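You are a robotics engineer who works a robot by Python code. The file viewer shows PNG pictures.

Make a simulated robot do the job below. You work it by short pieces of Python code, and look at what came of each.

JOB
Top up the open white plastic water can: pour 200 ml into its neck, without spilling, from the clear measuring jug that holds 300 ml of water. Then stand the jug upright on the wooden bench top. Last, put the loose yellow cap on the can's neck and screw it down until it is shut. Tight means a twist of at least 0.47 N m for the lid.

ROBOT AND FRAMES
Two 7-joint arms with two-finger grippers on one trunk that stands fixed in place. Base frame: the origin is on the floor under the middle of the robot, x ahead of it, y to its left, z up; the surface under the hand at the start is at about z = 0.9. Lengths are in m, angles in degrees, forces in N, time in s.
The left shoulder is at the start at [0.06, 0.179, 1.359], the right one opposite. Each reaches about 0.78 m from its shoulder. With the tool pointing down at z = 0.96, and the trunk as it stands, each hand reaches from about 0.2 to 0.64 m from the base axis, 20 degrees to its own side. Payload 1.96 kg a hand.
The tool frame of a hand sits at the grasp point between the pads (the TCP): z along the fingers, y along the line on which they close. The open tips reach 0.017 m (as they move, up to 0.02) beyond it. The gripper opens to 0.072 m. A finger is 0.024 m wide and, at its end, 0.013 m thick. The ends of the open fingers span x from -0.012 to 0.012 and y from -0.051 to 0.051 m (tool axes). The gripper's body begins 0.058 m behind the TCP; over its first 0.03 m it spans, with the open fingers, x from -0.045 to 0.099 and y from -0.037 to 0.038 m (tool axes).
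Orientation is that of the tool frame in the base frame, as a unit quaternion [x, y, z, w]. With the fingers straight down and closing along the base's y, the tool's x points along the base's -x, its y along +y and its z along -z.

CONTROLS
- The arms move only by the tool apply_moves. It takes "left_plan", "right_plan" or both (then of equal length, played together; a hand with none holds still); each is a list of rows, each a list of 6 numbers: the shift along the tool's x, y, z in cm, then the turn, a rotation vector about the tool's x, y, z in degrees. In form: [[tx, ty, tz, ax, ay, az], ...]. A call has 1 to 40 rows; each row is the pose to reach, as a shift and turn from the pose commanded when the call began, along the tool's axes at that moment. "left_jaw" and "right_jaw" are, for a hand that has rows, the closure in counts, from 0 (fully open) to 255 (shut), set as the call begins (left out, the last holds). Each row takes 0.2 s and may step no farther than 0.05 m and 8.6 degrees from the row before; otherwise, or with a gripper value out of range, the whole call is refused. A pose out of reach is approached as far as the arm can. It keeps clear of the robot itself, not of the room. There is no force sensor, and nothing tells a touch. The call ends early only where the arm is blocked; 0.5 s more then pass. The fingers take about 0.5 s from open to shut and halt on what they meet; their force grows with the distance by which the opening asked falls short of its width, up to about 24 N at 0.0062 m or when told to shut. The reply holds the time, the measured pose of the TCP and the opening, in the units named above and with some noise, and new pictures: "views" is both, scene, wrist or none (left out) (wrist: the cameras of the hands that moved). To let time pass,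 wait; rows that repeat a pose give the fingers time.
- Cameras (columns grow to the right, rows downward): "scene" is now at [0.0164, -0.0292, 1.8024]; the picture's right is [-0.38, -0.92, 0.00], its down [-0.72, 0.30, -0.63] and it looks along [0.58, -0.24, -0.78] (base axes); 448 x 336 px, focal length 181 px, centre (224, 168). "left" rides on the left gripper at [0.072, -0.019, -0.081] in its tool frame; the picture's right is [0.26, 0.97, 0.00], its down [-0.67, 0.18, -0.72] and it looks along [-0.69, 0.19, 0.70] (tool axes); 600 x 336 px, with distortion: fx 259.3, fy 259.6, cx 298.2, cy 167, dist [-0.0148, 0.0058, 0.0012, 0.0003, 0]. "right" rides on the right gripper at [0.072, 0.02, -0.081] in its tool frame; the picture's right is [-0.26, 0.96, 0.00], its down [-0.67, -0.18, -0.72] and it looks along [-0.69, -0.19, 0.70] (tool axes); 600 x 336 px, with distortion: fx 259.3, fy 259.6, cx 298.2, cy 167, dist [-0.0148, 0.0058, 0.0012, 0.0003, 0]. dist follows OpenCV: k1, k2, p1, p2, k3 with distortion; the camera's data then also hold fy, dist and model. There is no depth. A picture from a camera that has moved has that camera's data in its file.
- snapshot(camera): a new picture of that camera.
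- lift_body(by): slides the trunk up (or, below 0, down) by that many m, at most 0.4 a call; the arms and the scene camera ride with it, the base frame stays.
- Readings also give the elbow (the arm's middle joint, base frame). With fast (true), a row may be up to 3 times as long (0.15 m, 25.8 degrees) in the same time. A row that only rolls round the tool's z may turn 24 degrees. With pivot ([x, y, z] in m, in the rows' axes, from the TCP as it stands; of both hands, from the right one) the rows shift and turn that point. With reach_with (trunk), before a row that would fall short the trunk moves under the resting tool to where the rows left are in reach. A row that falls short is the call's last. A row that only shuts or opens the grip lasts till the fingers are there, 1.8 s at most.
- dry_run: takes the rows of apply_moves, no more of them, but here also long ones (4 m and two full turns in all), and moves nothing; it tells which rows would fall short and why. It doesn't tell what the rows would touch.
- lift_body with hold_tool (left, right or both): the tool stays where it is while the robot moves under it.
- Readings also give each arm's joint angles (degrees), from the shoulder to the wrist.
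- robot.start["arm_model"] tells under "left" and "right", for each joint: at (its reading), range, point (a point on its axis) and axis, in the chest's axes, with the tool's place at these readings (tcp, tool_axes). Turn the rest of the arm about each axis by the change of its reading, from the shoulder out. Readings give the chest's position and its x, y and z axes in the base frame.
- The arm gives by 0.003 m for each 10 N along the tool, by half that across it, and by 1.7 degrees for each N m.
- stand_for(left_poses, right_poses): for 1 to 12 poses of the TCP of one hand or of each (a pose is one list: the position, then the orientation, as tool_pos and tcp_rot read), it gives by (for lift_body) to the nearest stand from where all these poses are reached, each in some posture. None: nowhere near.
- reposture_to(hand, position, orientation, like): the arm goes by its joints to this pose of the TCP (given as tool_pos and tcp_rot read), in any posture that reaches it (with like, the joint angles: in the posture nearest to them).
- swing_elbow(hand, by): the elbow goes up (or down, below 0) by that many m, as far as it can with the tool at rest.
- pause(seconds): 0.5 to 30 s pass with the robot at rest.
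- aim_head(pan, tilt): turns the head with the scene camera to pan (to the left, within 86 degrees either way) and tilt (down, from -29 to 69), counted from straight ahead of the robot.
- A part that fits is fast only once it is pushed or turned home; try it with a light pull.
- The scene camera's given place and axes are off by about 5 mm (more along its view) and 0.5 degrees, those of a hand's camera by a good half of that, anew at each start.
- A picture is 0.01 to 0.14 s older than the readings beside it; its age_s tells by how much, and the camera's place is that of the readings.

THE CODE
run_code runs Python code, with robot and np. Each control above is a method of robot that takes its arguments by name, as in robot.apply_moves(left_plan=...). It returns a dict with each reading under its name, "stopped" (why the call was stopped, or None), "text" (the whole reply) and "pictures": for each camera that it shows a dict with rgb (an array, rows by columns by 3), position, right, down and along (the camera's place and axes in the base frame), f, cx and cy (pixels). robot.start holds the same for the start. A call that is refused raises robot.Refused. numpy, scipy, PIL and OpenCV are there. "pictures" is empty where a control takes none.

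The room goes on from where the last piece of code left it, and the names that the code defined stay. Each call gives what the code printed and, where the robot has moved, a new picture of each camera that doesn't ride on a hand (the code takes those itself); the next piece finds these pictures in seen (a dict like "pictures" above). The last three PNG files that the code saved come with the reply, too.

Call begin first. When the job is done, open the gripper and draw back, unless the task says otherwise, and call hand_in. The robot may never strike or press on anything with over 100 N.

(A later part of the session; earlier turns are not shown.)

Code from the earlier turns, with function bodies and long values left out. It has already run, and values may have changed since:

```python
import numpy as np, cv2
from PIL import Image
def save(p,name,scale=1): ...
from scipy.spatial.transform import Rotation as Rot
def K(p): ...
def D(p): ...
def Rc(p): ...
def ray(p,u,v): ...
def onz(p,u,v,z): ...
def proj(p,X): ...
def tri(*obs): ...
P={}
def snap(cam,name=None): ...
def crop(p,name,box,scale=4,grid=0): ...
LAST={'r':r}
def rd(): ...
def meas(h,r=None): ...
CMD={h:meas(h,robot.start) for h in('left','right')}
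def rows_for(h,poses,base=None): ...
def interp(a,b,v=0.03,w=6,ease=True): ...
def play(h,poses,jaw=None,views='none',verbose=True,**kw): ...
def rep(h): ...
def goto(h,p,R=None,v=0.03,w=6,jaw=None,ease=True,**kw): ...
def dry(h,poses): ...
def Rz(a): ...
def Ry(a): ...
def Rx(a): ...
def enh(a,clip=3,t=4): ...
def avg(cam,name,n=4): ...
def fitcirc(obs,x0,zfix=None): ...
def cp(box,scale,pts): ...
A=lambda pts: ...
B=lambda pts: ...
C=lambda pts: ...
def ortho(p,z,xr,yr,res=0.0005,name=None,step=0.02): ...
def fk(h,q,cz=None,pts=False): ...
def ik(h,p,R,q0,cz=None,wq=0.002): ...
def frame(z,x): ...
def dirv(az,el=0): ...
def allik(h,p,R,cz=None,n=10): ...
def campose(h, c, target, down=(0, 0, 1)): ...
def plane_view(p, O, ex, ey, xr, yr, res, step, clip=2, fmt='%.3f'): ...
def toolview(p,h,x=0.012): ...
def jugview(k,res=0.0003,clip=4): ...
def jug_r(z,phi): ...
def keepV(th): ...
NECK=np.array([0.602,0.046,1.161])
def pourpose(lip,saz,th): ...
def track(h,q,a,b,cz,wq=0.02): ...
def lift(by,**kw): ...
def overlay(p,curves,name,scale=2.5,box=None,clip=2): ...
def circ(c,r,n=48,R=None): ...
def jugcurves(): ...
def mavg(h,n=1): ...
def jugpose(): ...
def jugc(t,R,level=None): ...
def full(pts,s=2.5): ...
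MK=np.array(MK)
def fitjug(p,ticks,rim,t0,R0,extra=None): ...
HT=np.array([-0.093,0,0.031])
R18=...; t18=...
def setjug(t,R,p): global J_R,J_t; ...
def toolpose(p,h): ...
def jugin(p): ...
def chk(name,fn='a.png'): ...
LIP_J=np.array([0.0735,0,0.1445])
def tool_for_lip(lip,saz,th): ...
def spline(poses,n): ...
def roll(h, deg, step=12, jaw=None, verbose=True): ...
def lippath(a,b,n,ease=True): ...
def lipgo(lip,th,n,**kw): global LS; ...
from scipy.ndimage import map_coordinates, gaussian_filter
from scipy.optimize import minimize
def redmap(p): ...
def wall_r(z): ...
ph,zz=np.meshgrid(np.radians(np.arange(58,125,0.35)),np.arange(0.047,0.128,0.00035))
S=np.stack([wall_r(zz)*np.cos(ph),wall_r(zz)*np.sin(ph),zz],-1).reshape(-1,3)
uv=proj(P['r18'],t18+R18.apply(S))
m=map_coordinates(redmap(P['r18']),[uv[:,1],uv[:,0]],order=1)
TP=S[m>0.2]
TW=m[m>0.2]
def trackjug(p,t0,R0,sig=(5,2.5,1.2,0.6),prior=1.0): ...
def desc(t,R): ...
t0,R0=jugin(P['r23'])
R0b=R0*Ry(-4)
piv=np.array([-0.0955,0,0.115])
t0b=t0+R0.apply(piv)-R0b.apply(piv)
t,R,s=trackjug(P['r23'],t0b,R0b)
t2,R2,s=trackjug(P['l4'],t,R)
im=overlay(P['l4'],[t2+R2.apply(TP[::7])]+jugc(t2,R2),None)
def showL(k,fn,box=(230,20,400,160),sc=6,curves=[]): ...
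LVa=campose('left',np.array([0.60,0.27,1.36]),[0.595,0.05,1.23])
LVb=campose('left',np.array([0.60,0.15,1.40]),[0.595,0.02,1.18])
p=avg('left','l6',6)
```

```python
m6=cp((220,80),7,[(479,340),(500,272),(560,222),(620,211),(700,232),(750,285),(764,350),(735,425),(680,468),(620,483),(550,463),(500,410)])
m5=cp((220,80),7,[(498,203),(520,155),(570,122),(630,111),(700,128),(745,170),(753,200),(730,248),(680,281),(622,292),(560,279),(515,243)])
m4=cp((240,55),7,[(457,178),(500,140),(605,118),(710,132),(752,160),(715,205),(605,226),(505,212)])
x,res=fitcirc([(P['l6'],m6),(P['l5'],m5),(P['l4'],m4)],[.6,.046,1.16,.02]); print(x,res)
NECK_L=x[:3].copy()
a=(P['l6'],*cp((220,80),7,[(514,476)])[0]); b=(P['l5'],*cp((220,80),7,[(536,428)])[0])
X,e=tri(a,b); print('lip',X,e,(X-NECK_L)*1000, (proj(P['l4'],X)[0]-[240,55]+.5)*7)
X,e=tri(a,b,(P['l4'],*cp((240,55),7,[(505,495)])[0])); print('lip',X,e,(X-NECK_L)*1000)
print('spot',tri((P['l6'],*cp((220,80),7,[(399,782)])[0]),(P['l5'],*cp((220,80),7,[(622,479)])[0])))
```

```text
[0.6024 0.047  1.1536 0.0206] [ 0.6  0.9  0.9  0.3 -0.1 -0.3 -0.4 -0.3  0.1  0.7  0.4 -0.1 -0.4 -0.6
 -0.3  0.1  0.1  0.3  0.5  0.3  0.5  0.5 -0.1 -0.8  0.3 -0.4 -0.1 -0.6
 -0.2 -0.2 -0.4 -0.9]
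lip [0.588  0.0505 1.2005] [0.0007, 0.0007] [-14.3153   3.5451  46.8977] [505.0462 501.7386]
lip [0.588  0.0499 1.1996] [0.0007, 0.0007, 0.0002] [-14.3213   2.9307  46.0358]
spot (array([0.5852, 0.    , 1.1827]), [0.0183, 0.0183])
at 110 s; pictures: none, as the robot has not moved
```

```python
goto('left',*LVa,v=0.02,jaw=255)
c=np.array([0.57,0.30,1.215]); LV3=campose('left',c,c+dirv(-88,3)); print(LV3[0])
goto('left',*LV3,v=0.02)
# re-base the in-hand model on the present state
p=avg('right','r24',4); tj,Rj,s=trackjug(p,t,R); print(s); desc(tj,Rj)
pt,Rt=toolpose(p,'right'); J_R=Rt.inv()*Rj; J_t=Rt.inv().apply(tj-pt)
# lip in the commanded tool frame, from the left camera's triangulation
LIP_C=CMD['right'][1].inv().apply(X-CMD['right'][0]); print(LIP_C, J_t+J_R.apply(LIP_J))
Rj_c=CMD['right'][1]*J_R; print('jug euler z,y,x',Rj_c.as_euler('ZYX',degrees=True))
```

```text
left t 112.4 pos [0.5968 0.1757 1.2996] err mm [-0.3 -2.7  0.5] rot err [ 0.02  0.23 -0.02] w 0.0 q [32.7, 66.8, 77.4, 52.0, 129.1, -91.0, 91.8] elb [0.2868, 0.2855, 1.4428] chest z 1.343
[0.573  0.19   1.2149]
left t 114.8 pos [0.572  0.189  1.2153] err mm [-1.  -1.   0.4] rot err [0.09 0.18 0.07] w 0.0 q [52.1, 86.4, 85.2, 66.5, 141.7, -76.3, 83.6] elb [0.2529, 0.3727, 1.358] chest z 1.343
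0.588517009404163
tilt 39.76 toward az -17.9; spout side roll 2.8; lip [0.5931 0.0564 1.2035] lip-neck mm [-8.9 10.4 42.5]
[0.0239 0.1684 0.0069] [0.0284 0.1699 0.0133]
jug euler z,y,x [-12.0741  39.3733   3.4136]
at 115 s; pictures: scene
```

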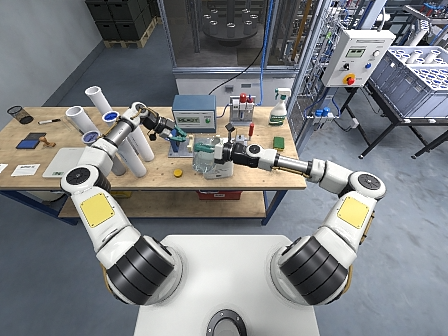

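```python
SAZ=-15
def tool_for_lip(lip,saz,th):
    Rj=Rz(saz)*Ry(th)*Rx(1.0); Rt=Rj*J_R.inv(); return np.array(lip)-Rt.apply(LIP_C),Rt
LP=NECK_L-0.009*dirv(SAZ)+[0,0,0.018]
goto('right',*tool_for_lip(X,SAZ,39.4),v=0.004,w=0.6); LS=(X.copy(),39.4)
lipgo(LP,50,20)
r=robot.pause(seconds=1.5); LAST['r']=r; rep('right')
def lview(k,fn,n=3,box=(60,0,400,190),sc=4,curves=None):
    p=avg('left',k,n) if n else P[k]
    im=overlay(p,curves or [],None,sc,box,2)[::-1,::-1]
    if fn: Image.fromarray(im).save(fn)
    return im
lview('l7','a.png',curves=[circ(NECK_L,0.0205,24),LP])
p=avg('right','r25',4); tj,Rj,s=trackjug(p,*jugin(p)); print(s); desc(tj,Rj)
overlay(p,[tj+Rj.apply(TP[::7]),jugc(tj,Rj)[0],tj+Rj.apply(HT)],'b.png',2)
```

```text
right t 116.2 pos [0.4475 0.0934 1.2888] err mm [-0.9 -0.   2. ] rot err [ 0.25 -0.25  0.14] w 0.0099 q [51.4, 89.9, 83.7, 121.7, -4.2, 3.1, 129.2] elb [0.2556, -0.3686, 1.3396] chest z 1.3433
right t 120.3 pos [0.472  0.0884 1.2863] err mm [0.1 0.4 2.1] rot err [-0.29 -0.01 -0.02] w 0.0099 q [49.8, 88.5, 83.1, 116.0, 2.1, 8.2, 134.6] elb [0.2624, -0.3632, 1.3471] chest z 1.3433
right t 122.2 pos [0.4719 0.0884 1.2864] err mm [-0.   0.4  2.2] rot err [-0.37 -0.03 -0.06] w 0.0099 q [49.9, 88.5, 83.1, 116.0, 2.1, 8.2, 134.6] elb [0.2624, -0.3632, 1.3471] chest z 1.3433
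0.5523423798914688
tilt 49.25 toward az -15.5; spout side roll 0.8; lip [0.6036 0.06   1.1768] lip-neck mm [ 1.6 14.  15.8]
at 122 s; pictures: scene, a.png, b.png
```

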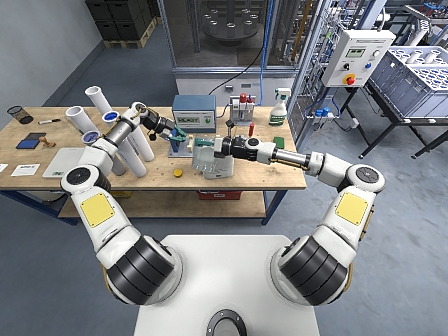

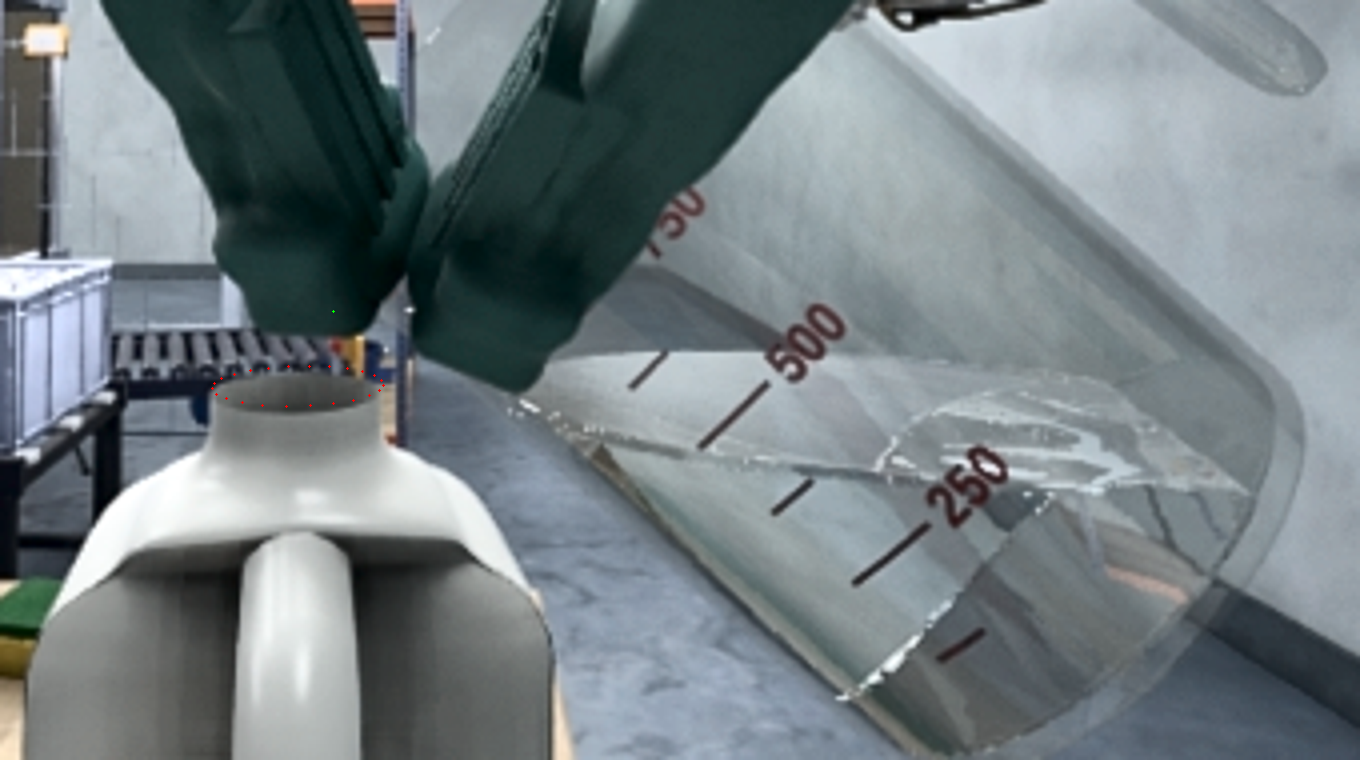

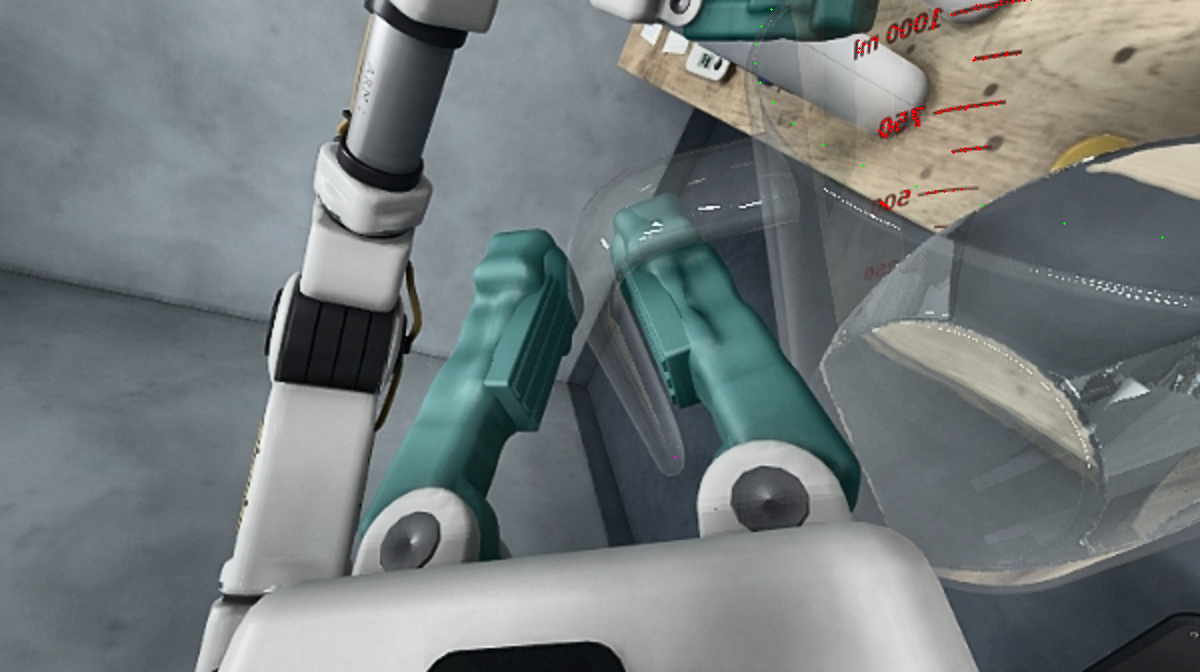

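```python
c=np.array([0.58,0.30,1.215]); LV3=campose('left',c,c+dirv(-90,4))
goto('left',*LV3,v=0.02,jaw=0)
p=avg('left','l8',6); showL('l8','a.png',(220,40,370,160),7,[circ(NECK_L,0.0205,24),LP])
goto('left',*LVa,v=0.02)
p=avg('left','l9',6); showL('l9','b.png',(220,60,370,180),7,[circ(NECK_L,0.0205,24),LP])
goto('left',*LVb,v=0.02)
p=avg('left','l10',6); showL('l10','c.png',(220,80,370,200),7,[circ(NECK_L,0.0205,24),LP])
```

```text
left t 123.2 pos [0.5787 0.1894 1.2166] err mm [-0.5 -0.6 -0.3] rot err [ 0.19 -0.26  0.17] w 0.072 q [49.4, 87.2, 85.8, 61.8, 142.3, -79.1, 81.0] elb [0.2602, 0.3615, 1.3512] chest z 1.3433
left t 126.3 pos [0.5967 0.1772 1.2997] err mm [-0.4 -1.2  0.6] rot err [-0.17  0.14  0.31] w 0.072 q [33.2, 66.5, 77.1, 52.6, 129.6, -90.5, 92.1] elb [0.2878, 0.2876, 1.4431] chest z 1.3433
left t 129.6 pos [0.5971 0.0969 1.3013] err mm [-0.1 -2.2 -1.2] rot err [ 0.1  -0.11  0.11] w 0.072 q [8.6, 62.7, 63.0, 45.6, 114.2, -98.9, 102.2] elb [0.3083, 0.1858, 1.4523] chest z 1.3418
at 130 s; pictures: scene, a.png, b.png, c.png
```

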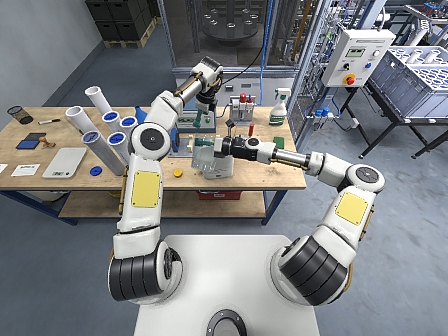

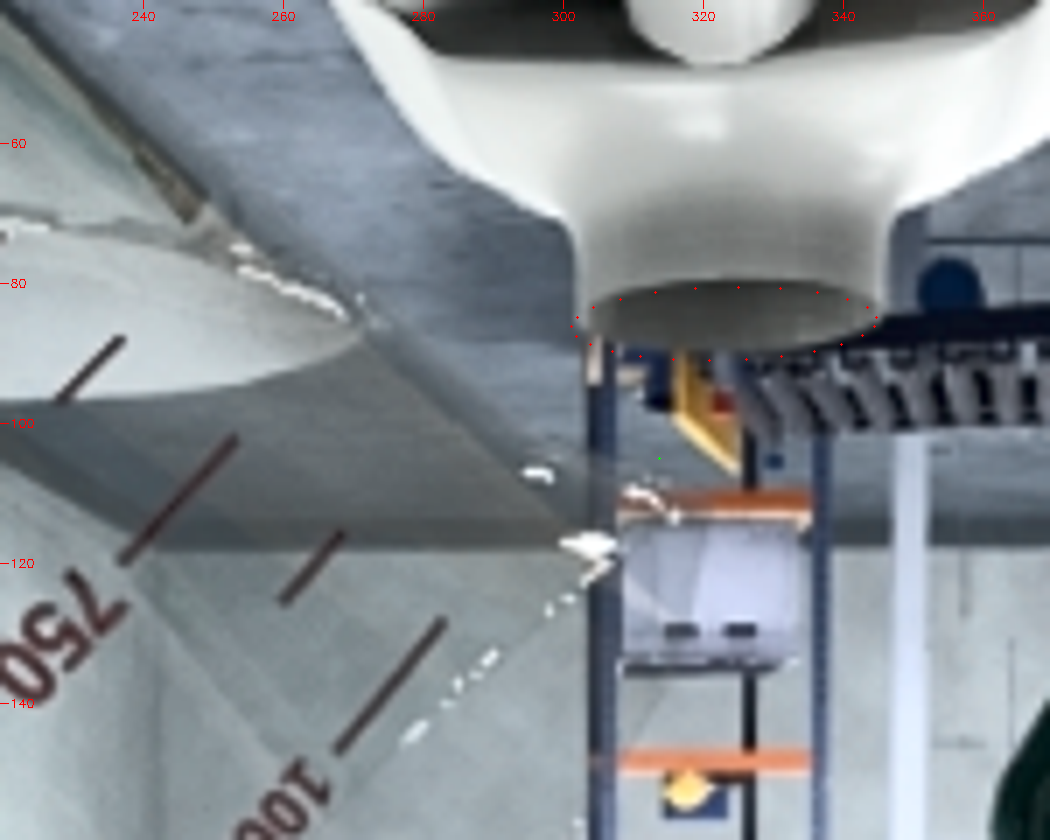

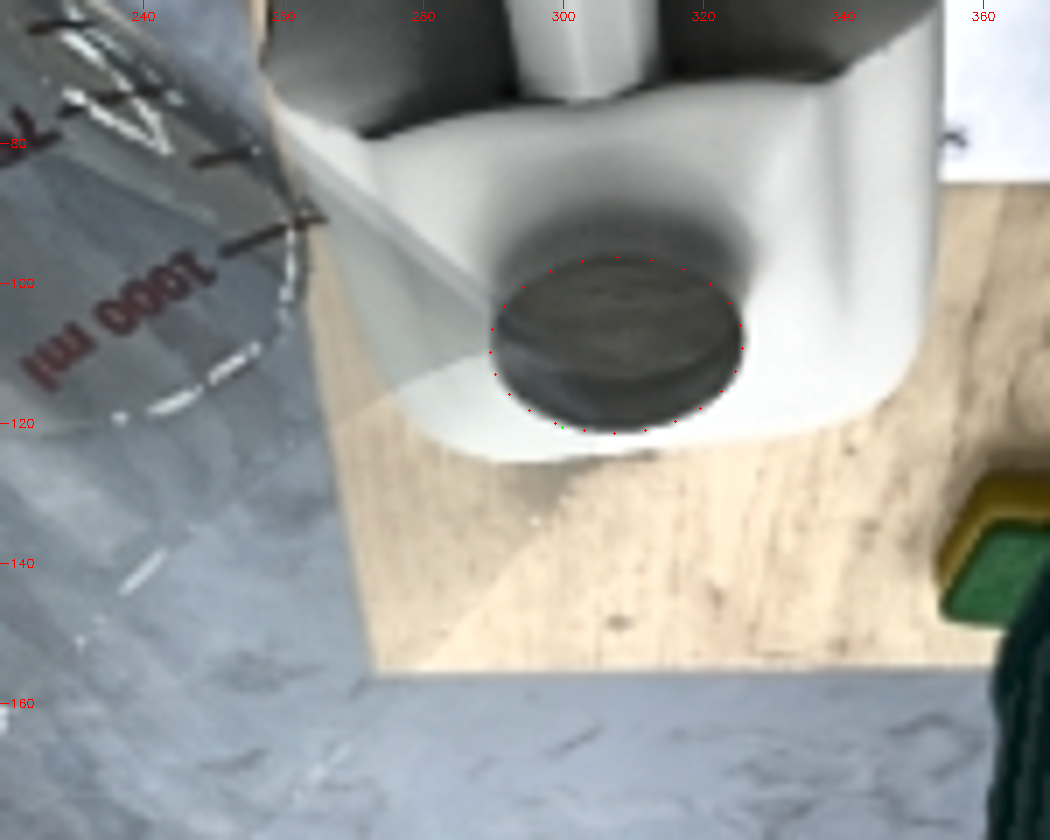

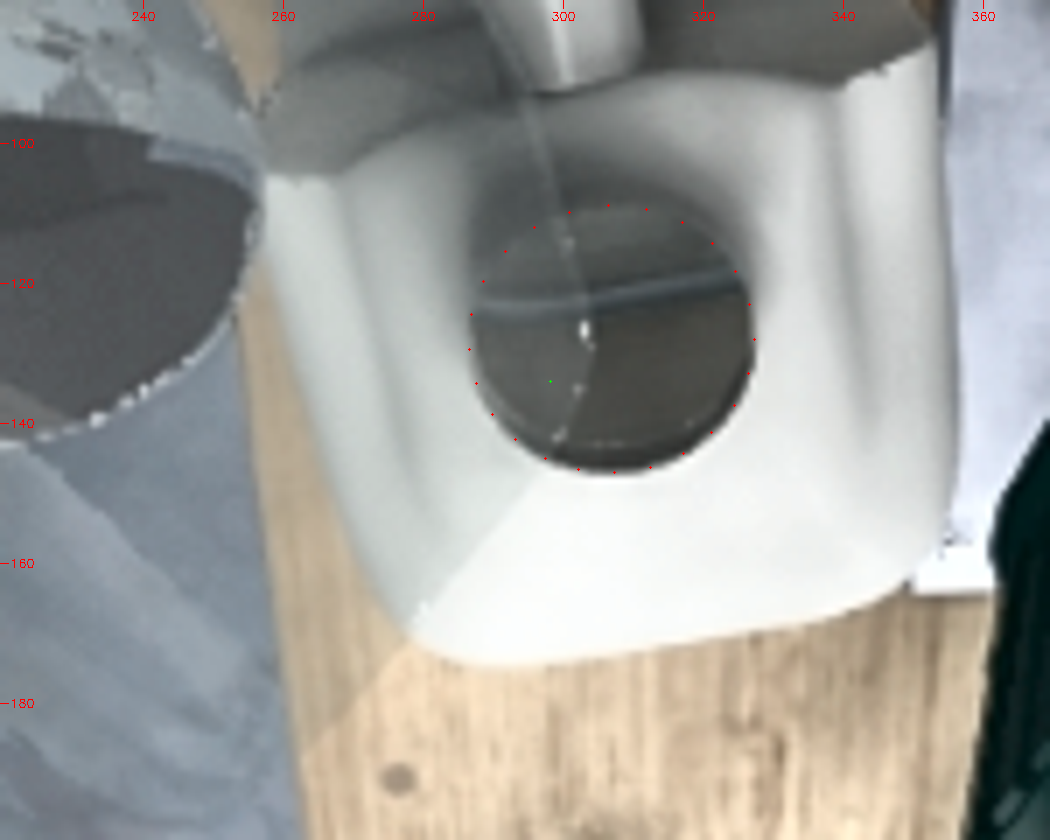

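```python
a=(P['l10'],*cp((220,80),7,[(592,362)])[0]); b=(P['l8'],*cp((220,40),7,[(695,505)])[0])
X2,e=tri(a,b); print('lip',X2,e,(X2-NECK_L)*1000,(proj(P['l9'],X2)[0]-[220,60]+.5)*7)
LIP_C=CMD['right'][1].inv().apply(X2-CMD['right'][0]); print(LIP_C)
LS=(X2.copy(),50)
LP=NECK_L-0.010*dirv(SAZ)+[0,0,0.013]
lipgo(LP,52,10)
r=robot.pause(seconds=1.0); LAST['r']=r; rep('right')
p=avg('left','l11',6); showL('l11','a.png',(220,80,370,200),7,[circ(NECK_L,0.0205,24),LP])
goto('left',*LVa,v=0.02)
c=np.array([0.60,0.30,1.235]); LV4=campose('left',c,c+dirv(-92,-3))
goto('left',*LV4,v=0.02)
p=avg('left','l12',6); showL('l12','b.png',(220,40,370,160),7,[circ(NECK_L,0.0205,24),LP])
lview('l12','c.png',0)
```

```text
lip [0.5987 0.0548 1.1786] [0.0007, 0.0007] [-3.6962  7.8116 25.0035] [594.7267 438.4085]
[0.0314 0.1648 0.0128]
right t 132.1 pos [0.4673 0.0811 1.2799] err mm [-2.3 -0.7  3.2] rot err [ 0.02 -0.57  0.04] w 0.0094 q [51.2, 89.9, 82.4, 116.4, 2.4, 9.4, 134.1] elb [0.2585, -0.3687, 1.3389] chest z 1.3433
right t 133.1 pos [0.4673 0.0809 1.2797] err mm [-2.3 -0.9  3. ] rot err [ 0.02 -0.57  0.04] w 0.0094 q [51.2, 89.9, 82.4, 116.4, 2.4, 9.4, 134.1] elb [0.2563, -0.368, 1.3407] chest z 1.3433
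left t 135.8 pos [0.5974 0.1757 1.2976] err mm [ 0.3 -2.7 -1.5] rot err [-0.17  0.1  -0.  ] w 0.072 q [32.7, 66.4, 76.4, 52.1, 129.9, -90.6, 91.5] elb [0.2874, 0.2852, 1.4463] chest z 1.3436
left t 137.4 pos [0.5933 0.1902 1.2241] err mm [-2.1 -0.5  0.7] rot err [-0.06 -0.14  0.02] w 0.072 q [42.8, 83.5, 83.2, 53.6, 140.4, -83.2, 79.9] elb [0.2799, 0.3383, 1.3678] chest z 1.3436
at 137 s; pictures: scene, a.png, b.png, c.png
```

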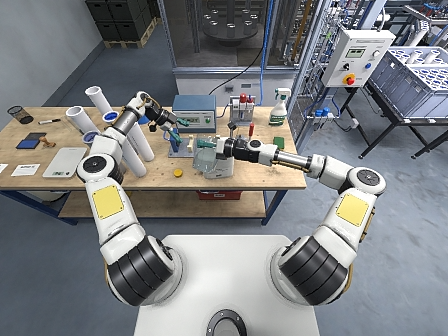

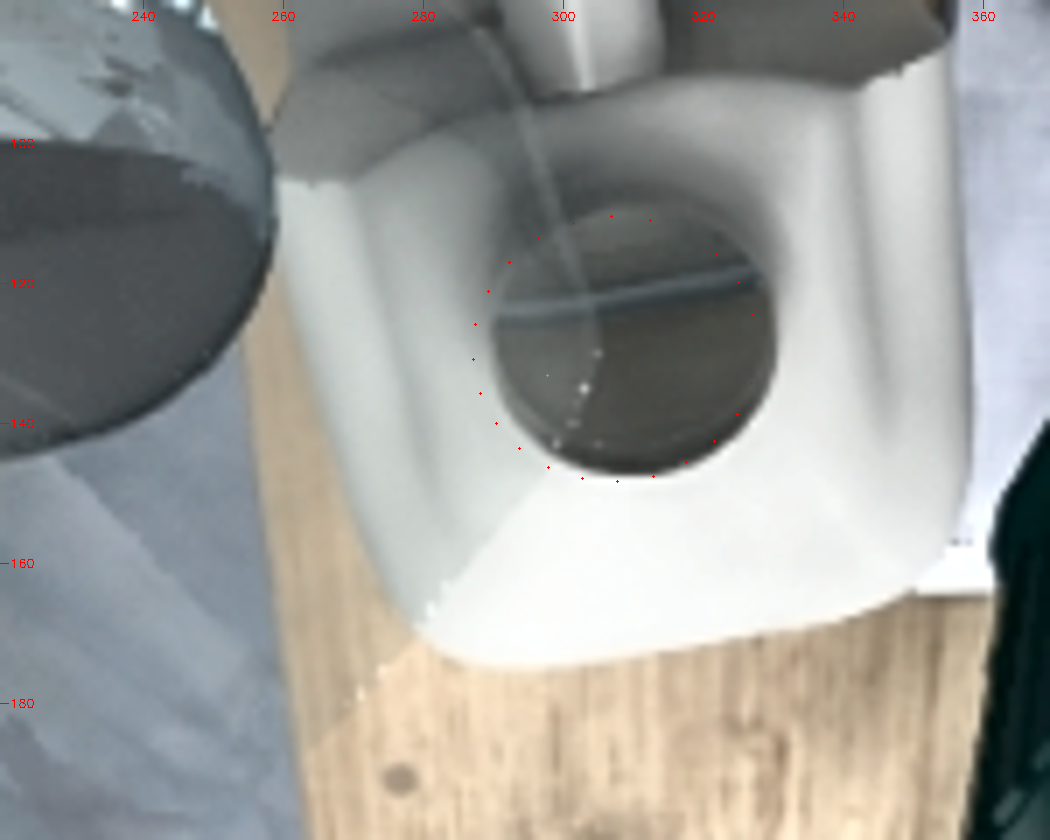

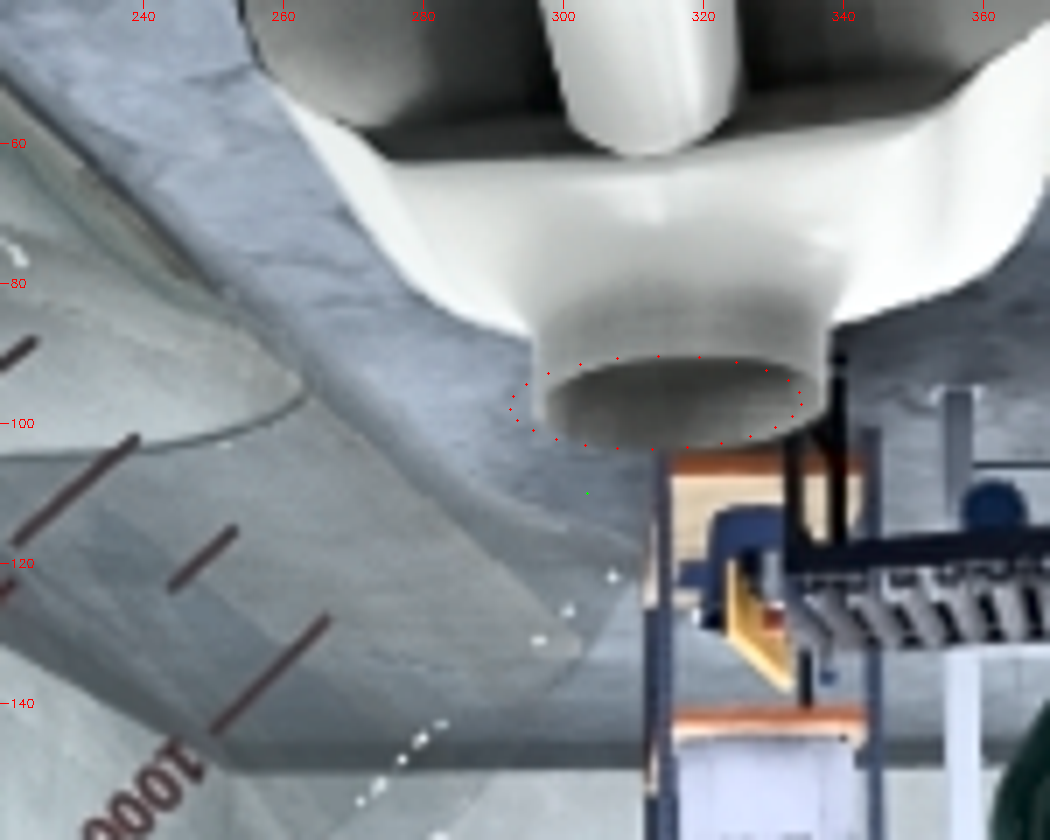

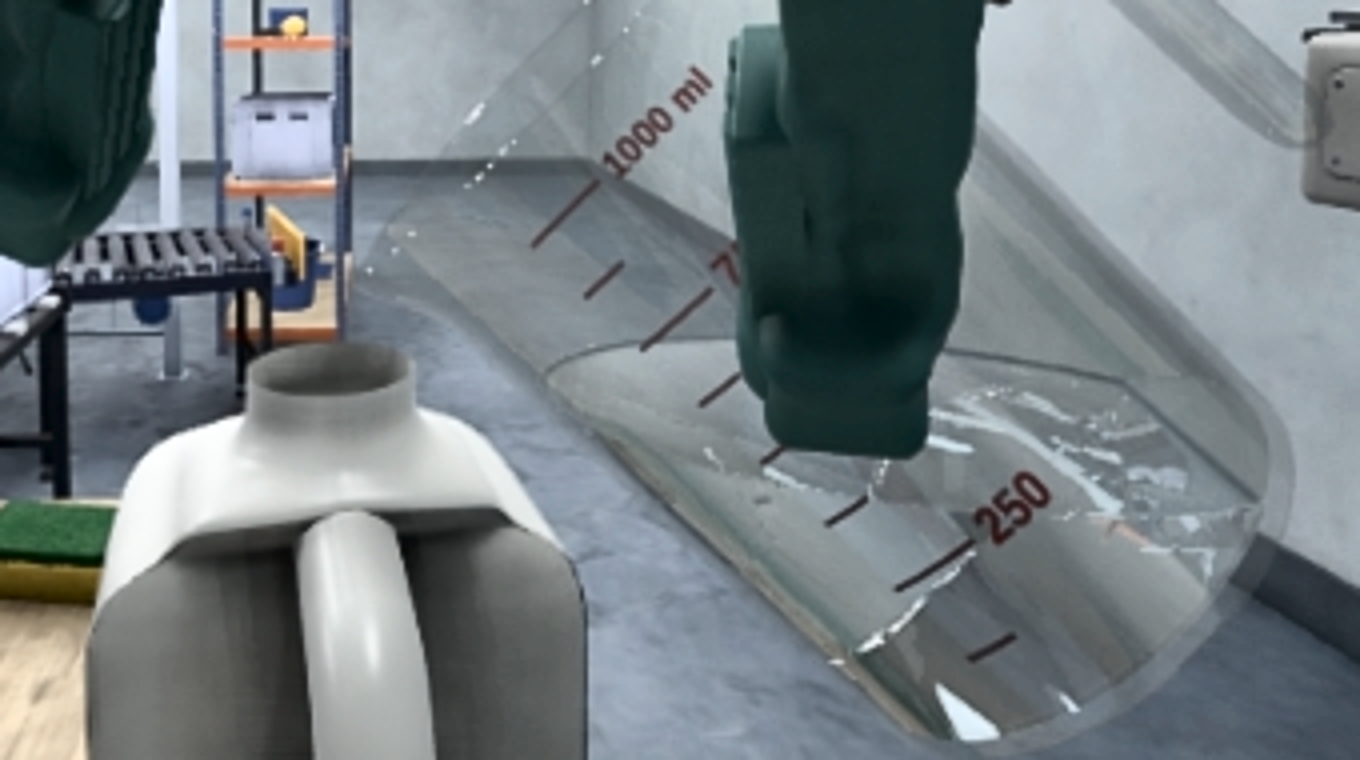

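```python
lipgo(LP+[0,0,0.014],51,12)
r=robot.pause(seconds=1.5); LAST['r']=r; rep('right')
p=avg('left','l13',6); showL('l13','b.png',(220,40,370,160),7,[circ(NECK_L,0.0205,24),LS[0]])
lview('l13','c.png',0)
a=np.abs(P['l13']['rgb'].astype(int)-P['l12']['rgb'].astype(int)).sum(2); Image.fromarray(np.clip(a*2,0,255).astype('uint8')[::-1,::-1]).resize((1200,672)).save('a.png')
```

```text
right t 140.0 pos [0.4689 0.0814 1.291 ] err mm [ 1.1 -0.9  2.5] rot err [ 0.08  0.23 -0.18] w 0.0094 q [51.4, 87.8, 83.5, 117.2, 3.5, 8.7, 135.0] elb [0.2562, -0.3681, 1.3506] chest z 1.3436
right t 141.9 pos [0.4689 0.0814 1.2909] err mm [ 1.1 -0.9  2.4] rot err [ 0.08  0.23 -0.18] w 0.0094 q [51.4, 87.8, 83.5, 117.2, 3.5, 8.6, 134.9] elb [0.2562, -0.3681, 1.3506] chest z 1.3436
at 142 s; pictures: scene, b.png, c.png, a.png
```

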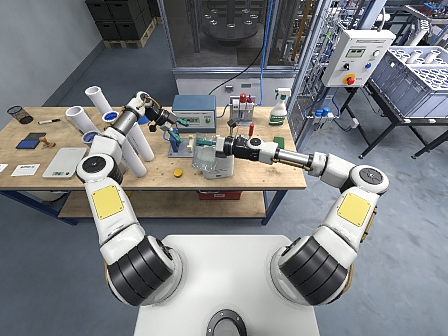

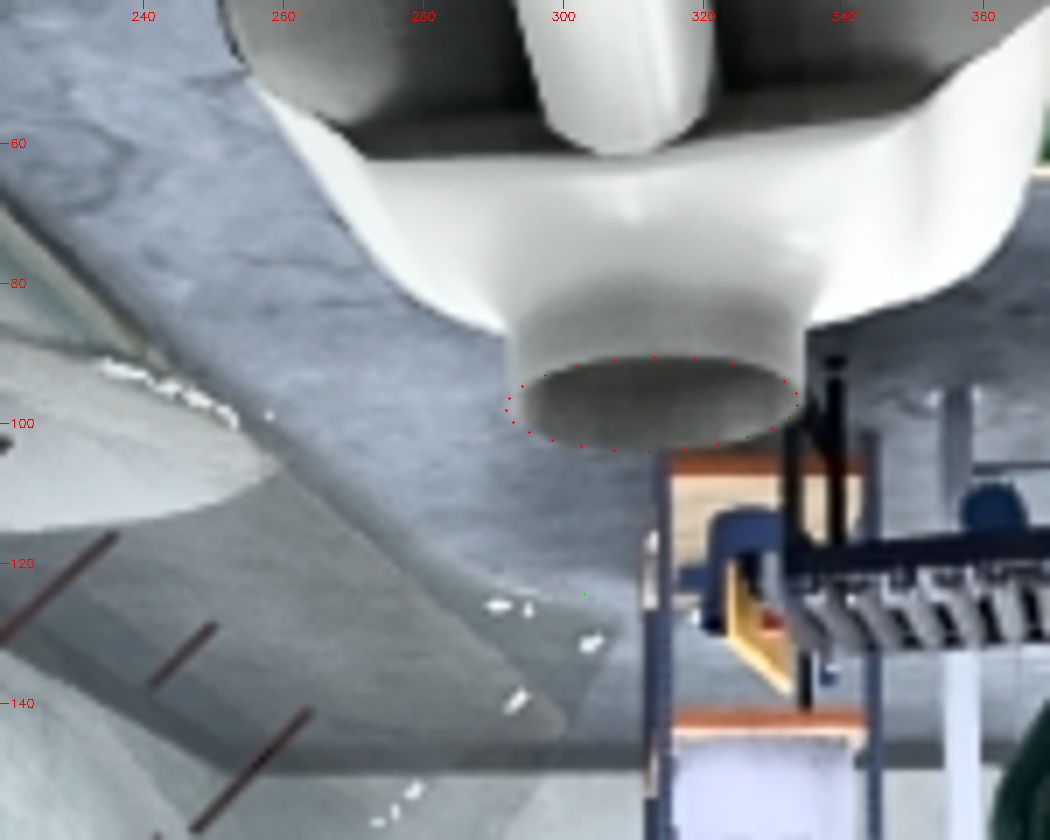

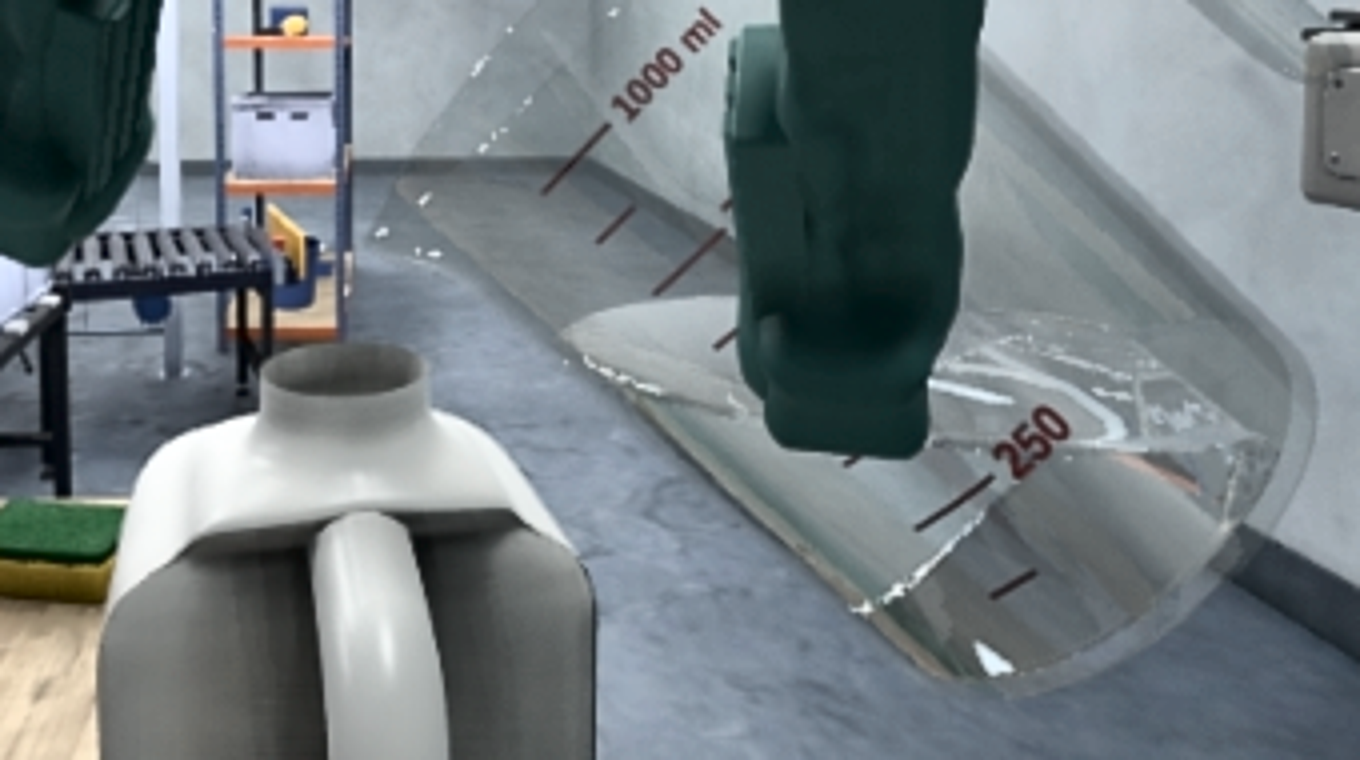

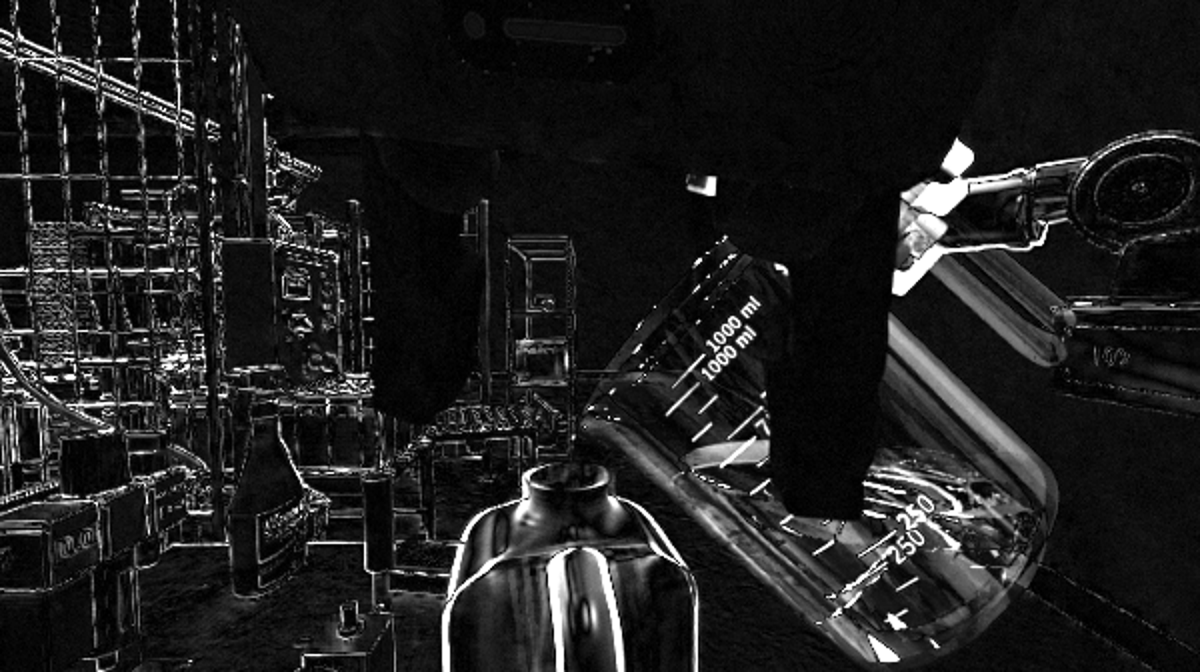

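```python
def fl(pts,box=(60,0,400,190),sc=4): return [(box[2]-x/sc-.5,box[3]-y/sc-.5) for x,y in pts]
def wp(z,phi): return np.array([wall_r(z)*np.cos(np.radians(phi)),wall_r(z)*np.sin(np.radians(phi)),z])
print(np.degrees(np.arctan2(MK[:,1],MK[:,0])))
ex=[(wp(0.0373,83.3),fl([(991,478)])[0]),(wp(0.0373,65),fl([(916,528)])[0]),(wp(0.0215,75.3),fl([(1036,571)])[0]),(wp(0.0215,65),fl([(991,597)])[0]),(LIP_J,fl([(362,248)])[0])]
tk=[None]*12
for i,pt in{0:(609,124),1:(543,194),2:(634,207),3:(597,242),4:(724,229),5:(654,294),7:(716,348),11:(846,465)}.items(): tk[i]=fl([pt])[0]
tj,Rj=fitjug(P['l13'],tk,fl([(478,65),(510,30),(490,145),(530,100),(613,12)]),*jugpose(),ex); desc(tj,Rj)
lview('l13','a.png',0,curves=jugc(tj,Rj)+[tj+Rj.apply(MK),tj+Rj.apply([e[0] for e in ex])])
p=avg('right','r26',4); t2,R2,s=trackjug(p,tj,Rj); print(s); desc(t2,R2)
overlay(p,[t2+R2.apply(TP[::7]),jugc(t2,R2)[0],t2+R2.apply(HT)],'b.png',2)
```

```text
[83.7974 65.5316 75.7146 65.1338 83.0047 64.9525 75.5492 65.1236 83.7821
 65.0106 75.6575 65.1133]
t [0.4502 0.1006 1.1408] d mm [ 8.5  8.5 -2.7] rot (jug axes) [ 2.6 -3.1  0.7] up [ 0.7005 -0.2557  0.6663] lowest 1.1028 rms 1.29
tilt 48.22 toward az -20.1; spout side roll 2.9; lip [0.599  0.0515 1.1824] lip-neck mm [-3.   5.5 21.4]
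0.48049958438750323
tilt 47.82 toward az -17.4; spout side roll 3.0; lip [0.6032 0.0584 1.1837] lip-neck mm [ 1.2 12.4 22.7]
at 142 s; pictures: a.png, b.png
```

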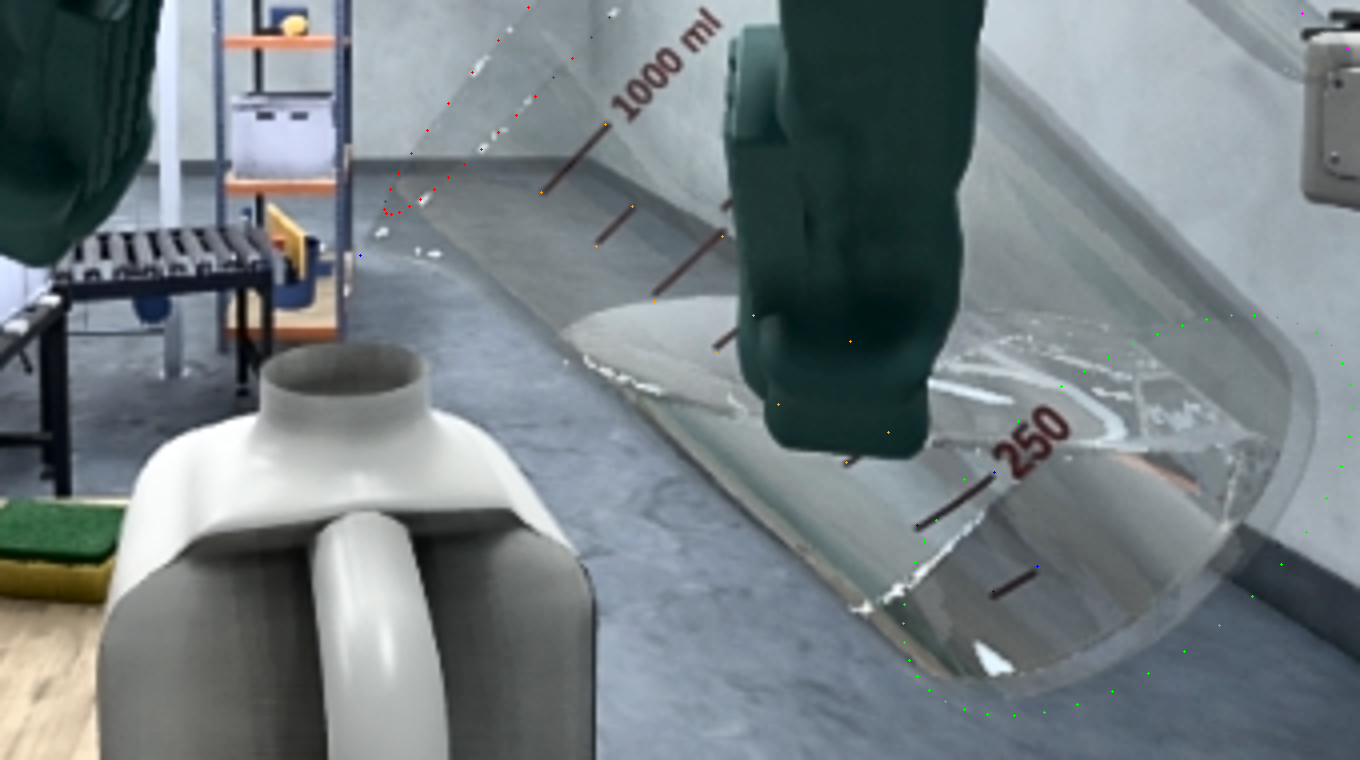

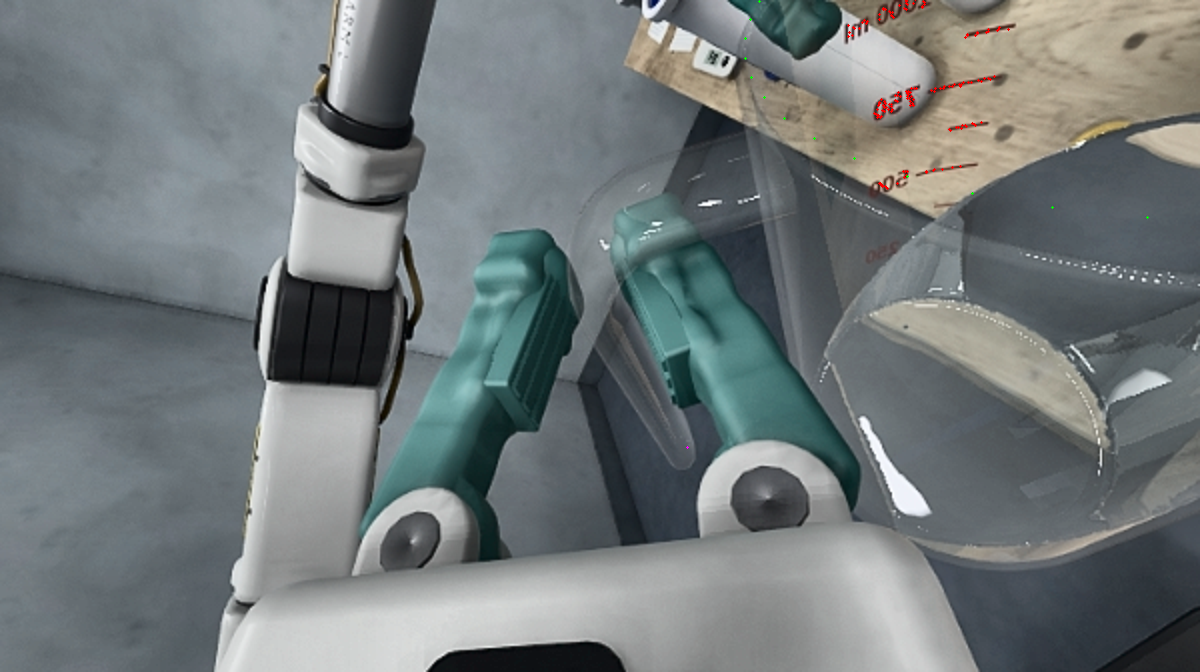

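```python
goto('left',*LVa,v=0.025)
p=avg('left','l14',6); lview('l14','a.png',0,box=(60,0,400,190))
goto('left',*LVb,v=0.025)
p=avg('left','l15',6); showL('l15','b.png',(220,80,370,200),7,[circ(NECK_L,0.0205,24),LS[0]])
goto('left',*LVa,v=0.025)
goto('left',*LV4,v=0.02)
r=robot.pause(seconds=1.0); LAST['r']=r
p=avg('left','l16',10); showL('l16','c.png',(220,60,370,180),7,[circ(NECK_L,0.0205,24),LS[0]])
p=avg('right','r27',10)
```

```text
left t 143.6 pos [0.5973 0.1777 1.2997] err mm [ 0.2 -0.7  0.6] rot err [0.   0.09 0.09] w 0.072 q [32.8, 66.2, 76.2, 52.0, 130.2, -90.6, 91.3] elb [0.2884, 0.2873, 1.4448] chest z 1.3436
left t 146.7 pos [0.5968 0.0983 1.3014] err mm [-0.4 -0.8 -1.1] rot err [-0.15 -0.15  0.11] w 0.072 q [8.9, 62.3, 62.5, 45.9, 115.0, -98.6, 102.1] elb [0.307, 0.1857, 1.4515] chest z 1.3429
left t 148.8 pos [0.5971 0.1791 1.299 ] err mm [-0.   0.7 -0.1] rot err [-0.03 -0.08  0.02] w 0.072 q [33.4, 65.9, 75.9, 52.9, 130.7, -89.8, 91.1] elb [0.2878, 0.2871, 1.4451] chest z 1.343
left t 151.1 pos [0.5948 0.1898 1.2223] err mm [-0.6 -0.9 -1.1] rot err [0.19 0.11 0.09] w 0.072 q [42.8, 84.0, 84.2, 53.5, 139.2, -83.6, 80.3] elb [0.2823, 0.3384, 1.3679] chest z 1.3423
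at 152 s; pictures: scene, a.png, b.png, c.png
```

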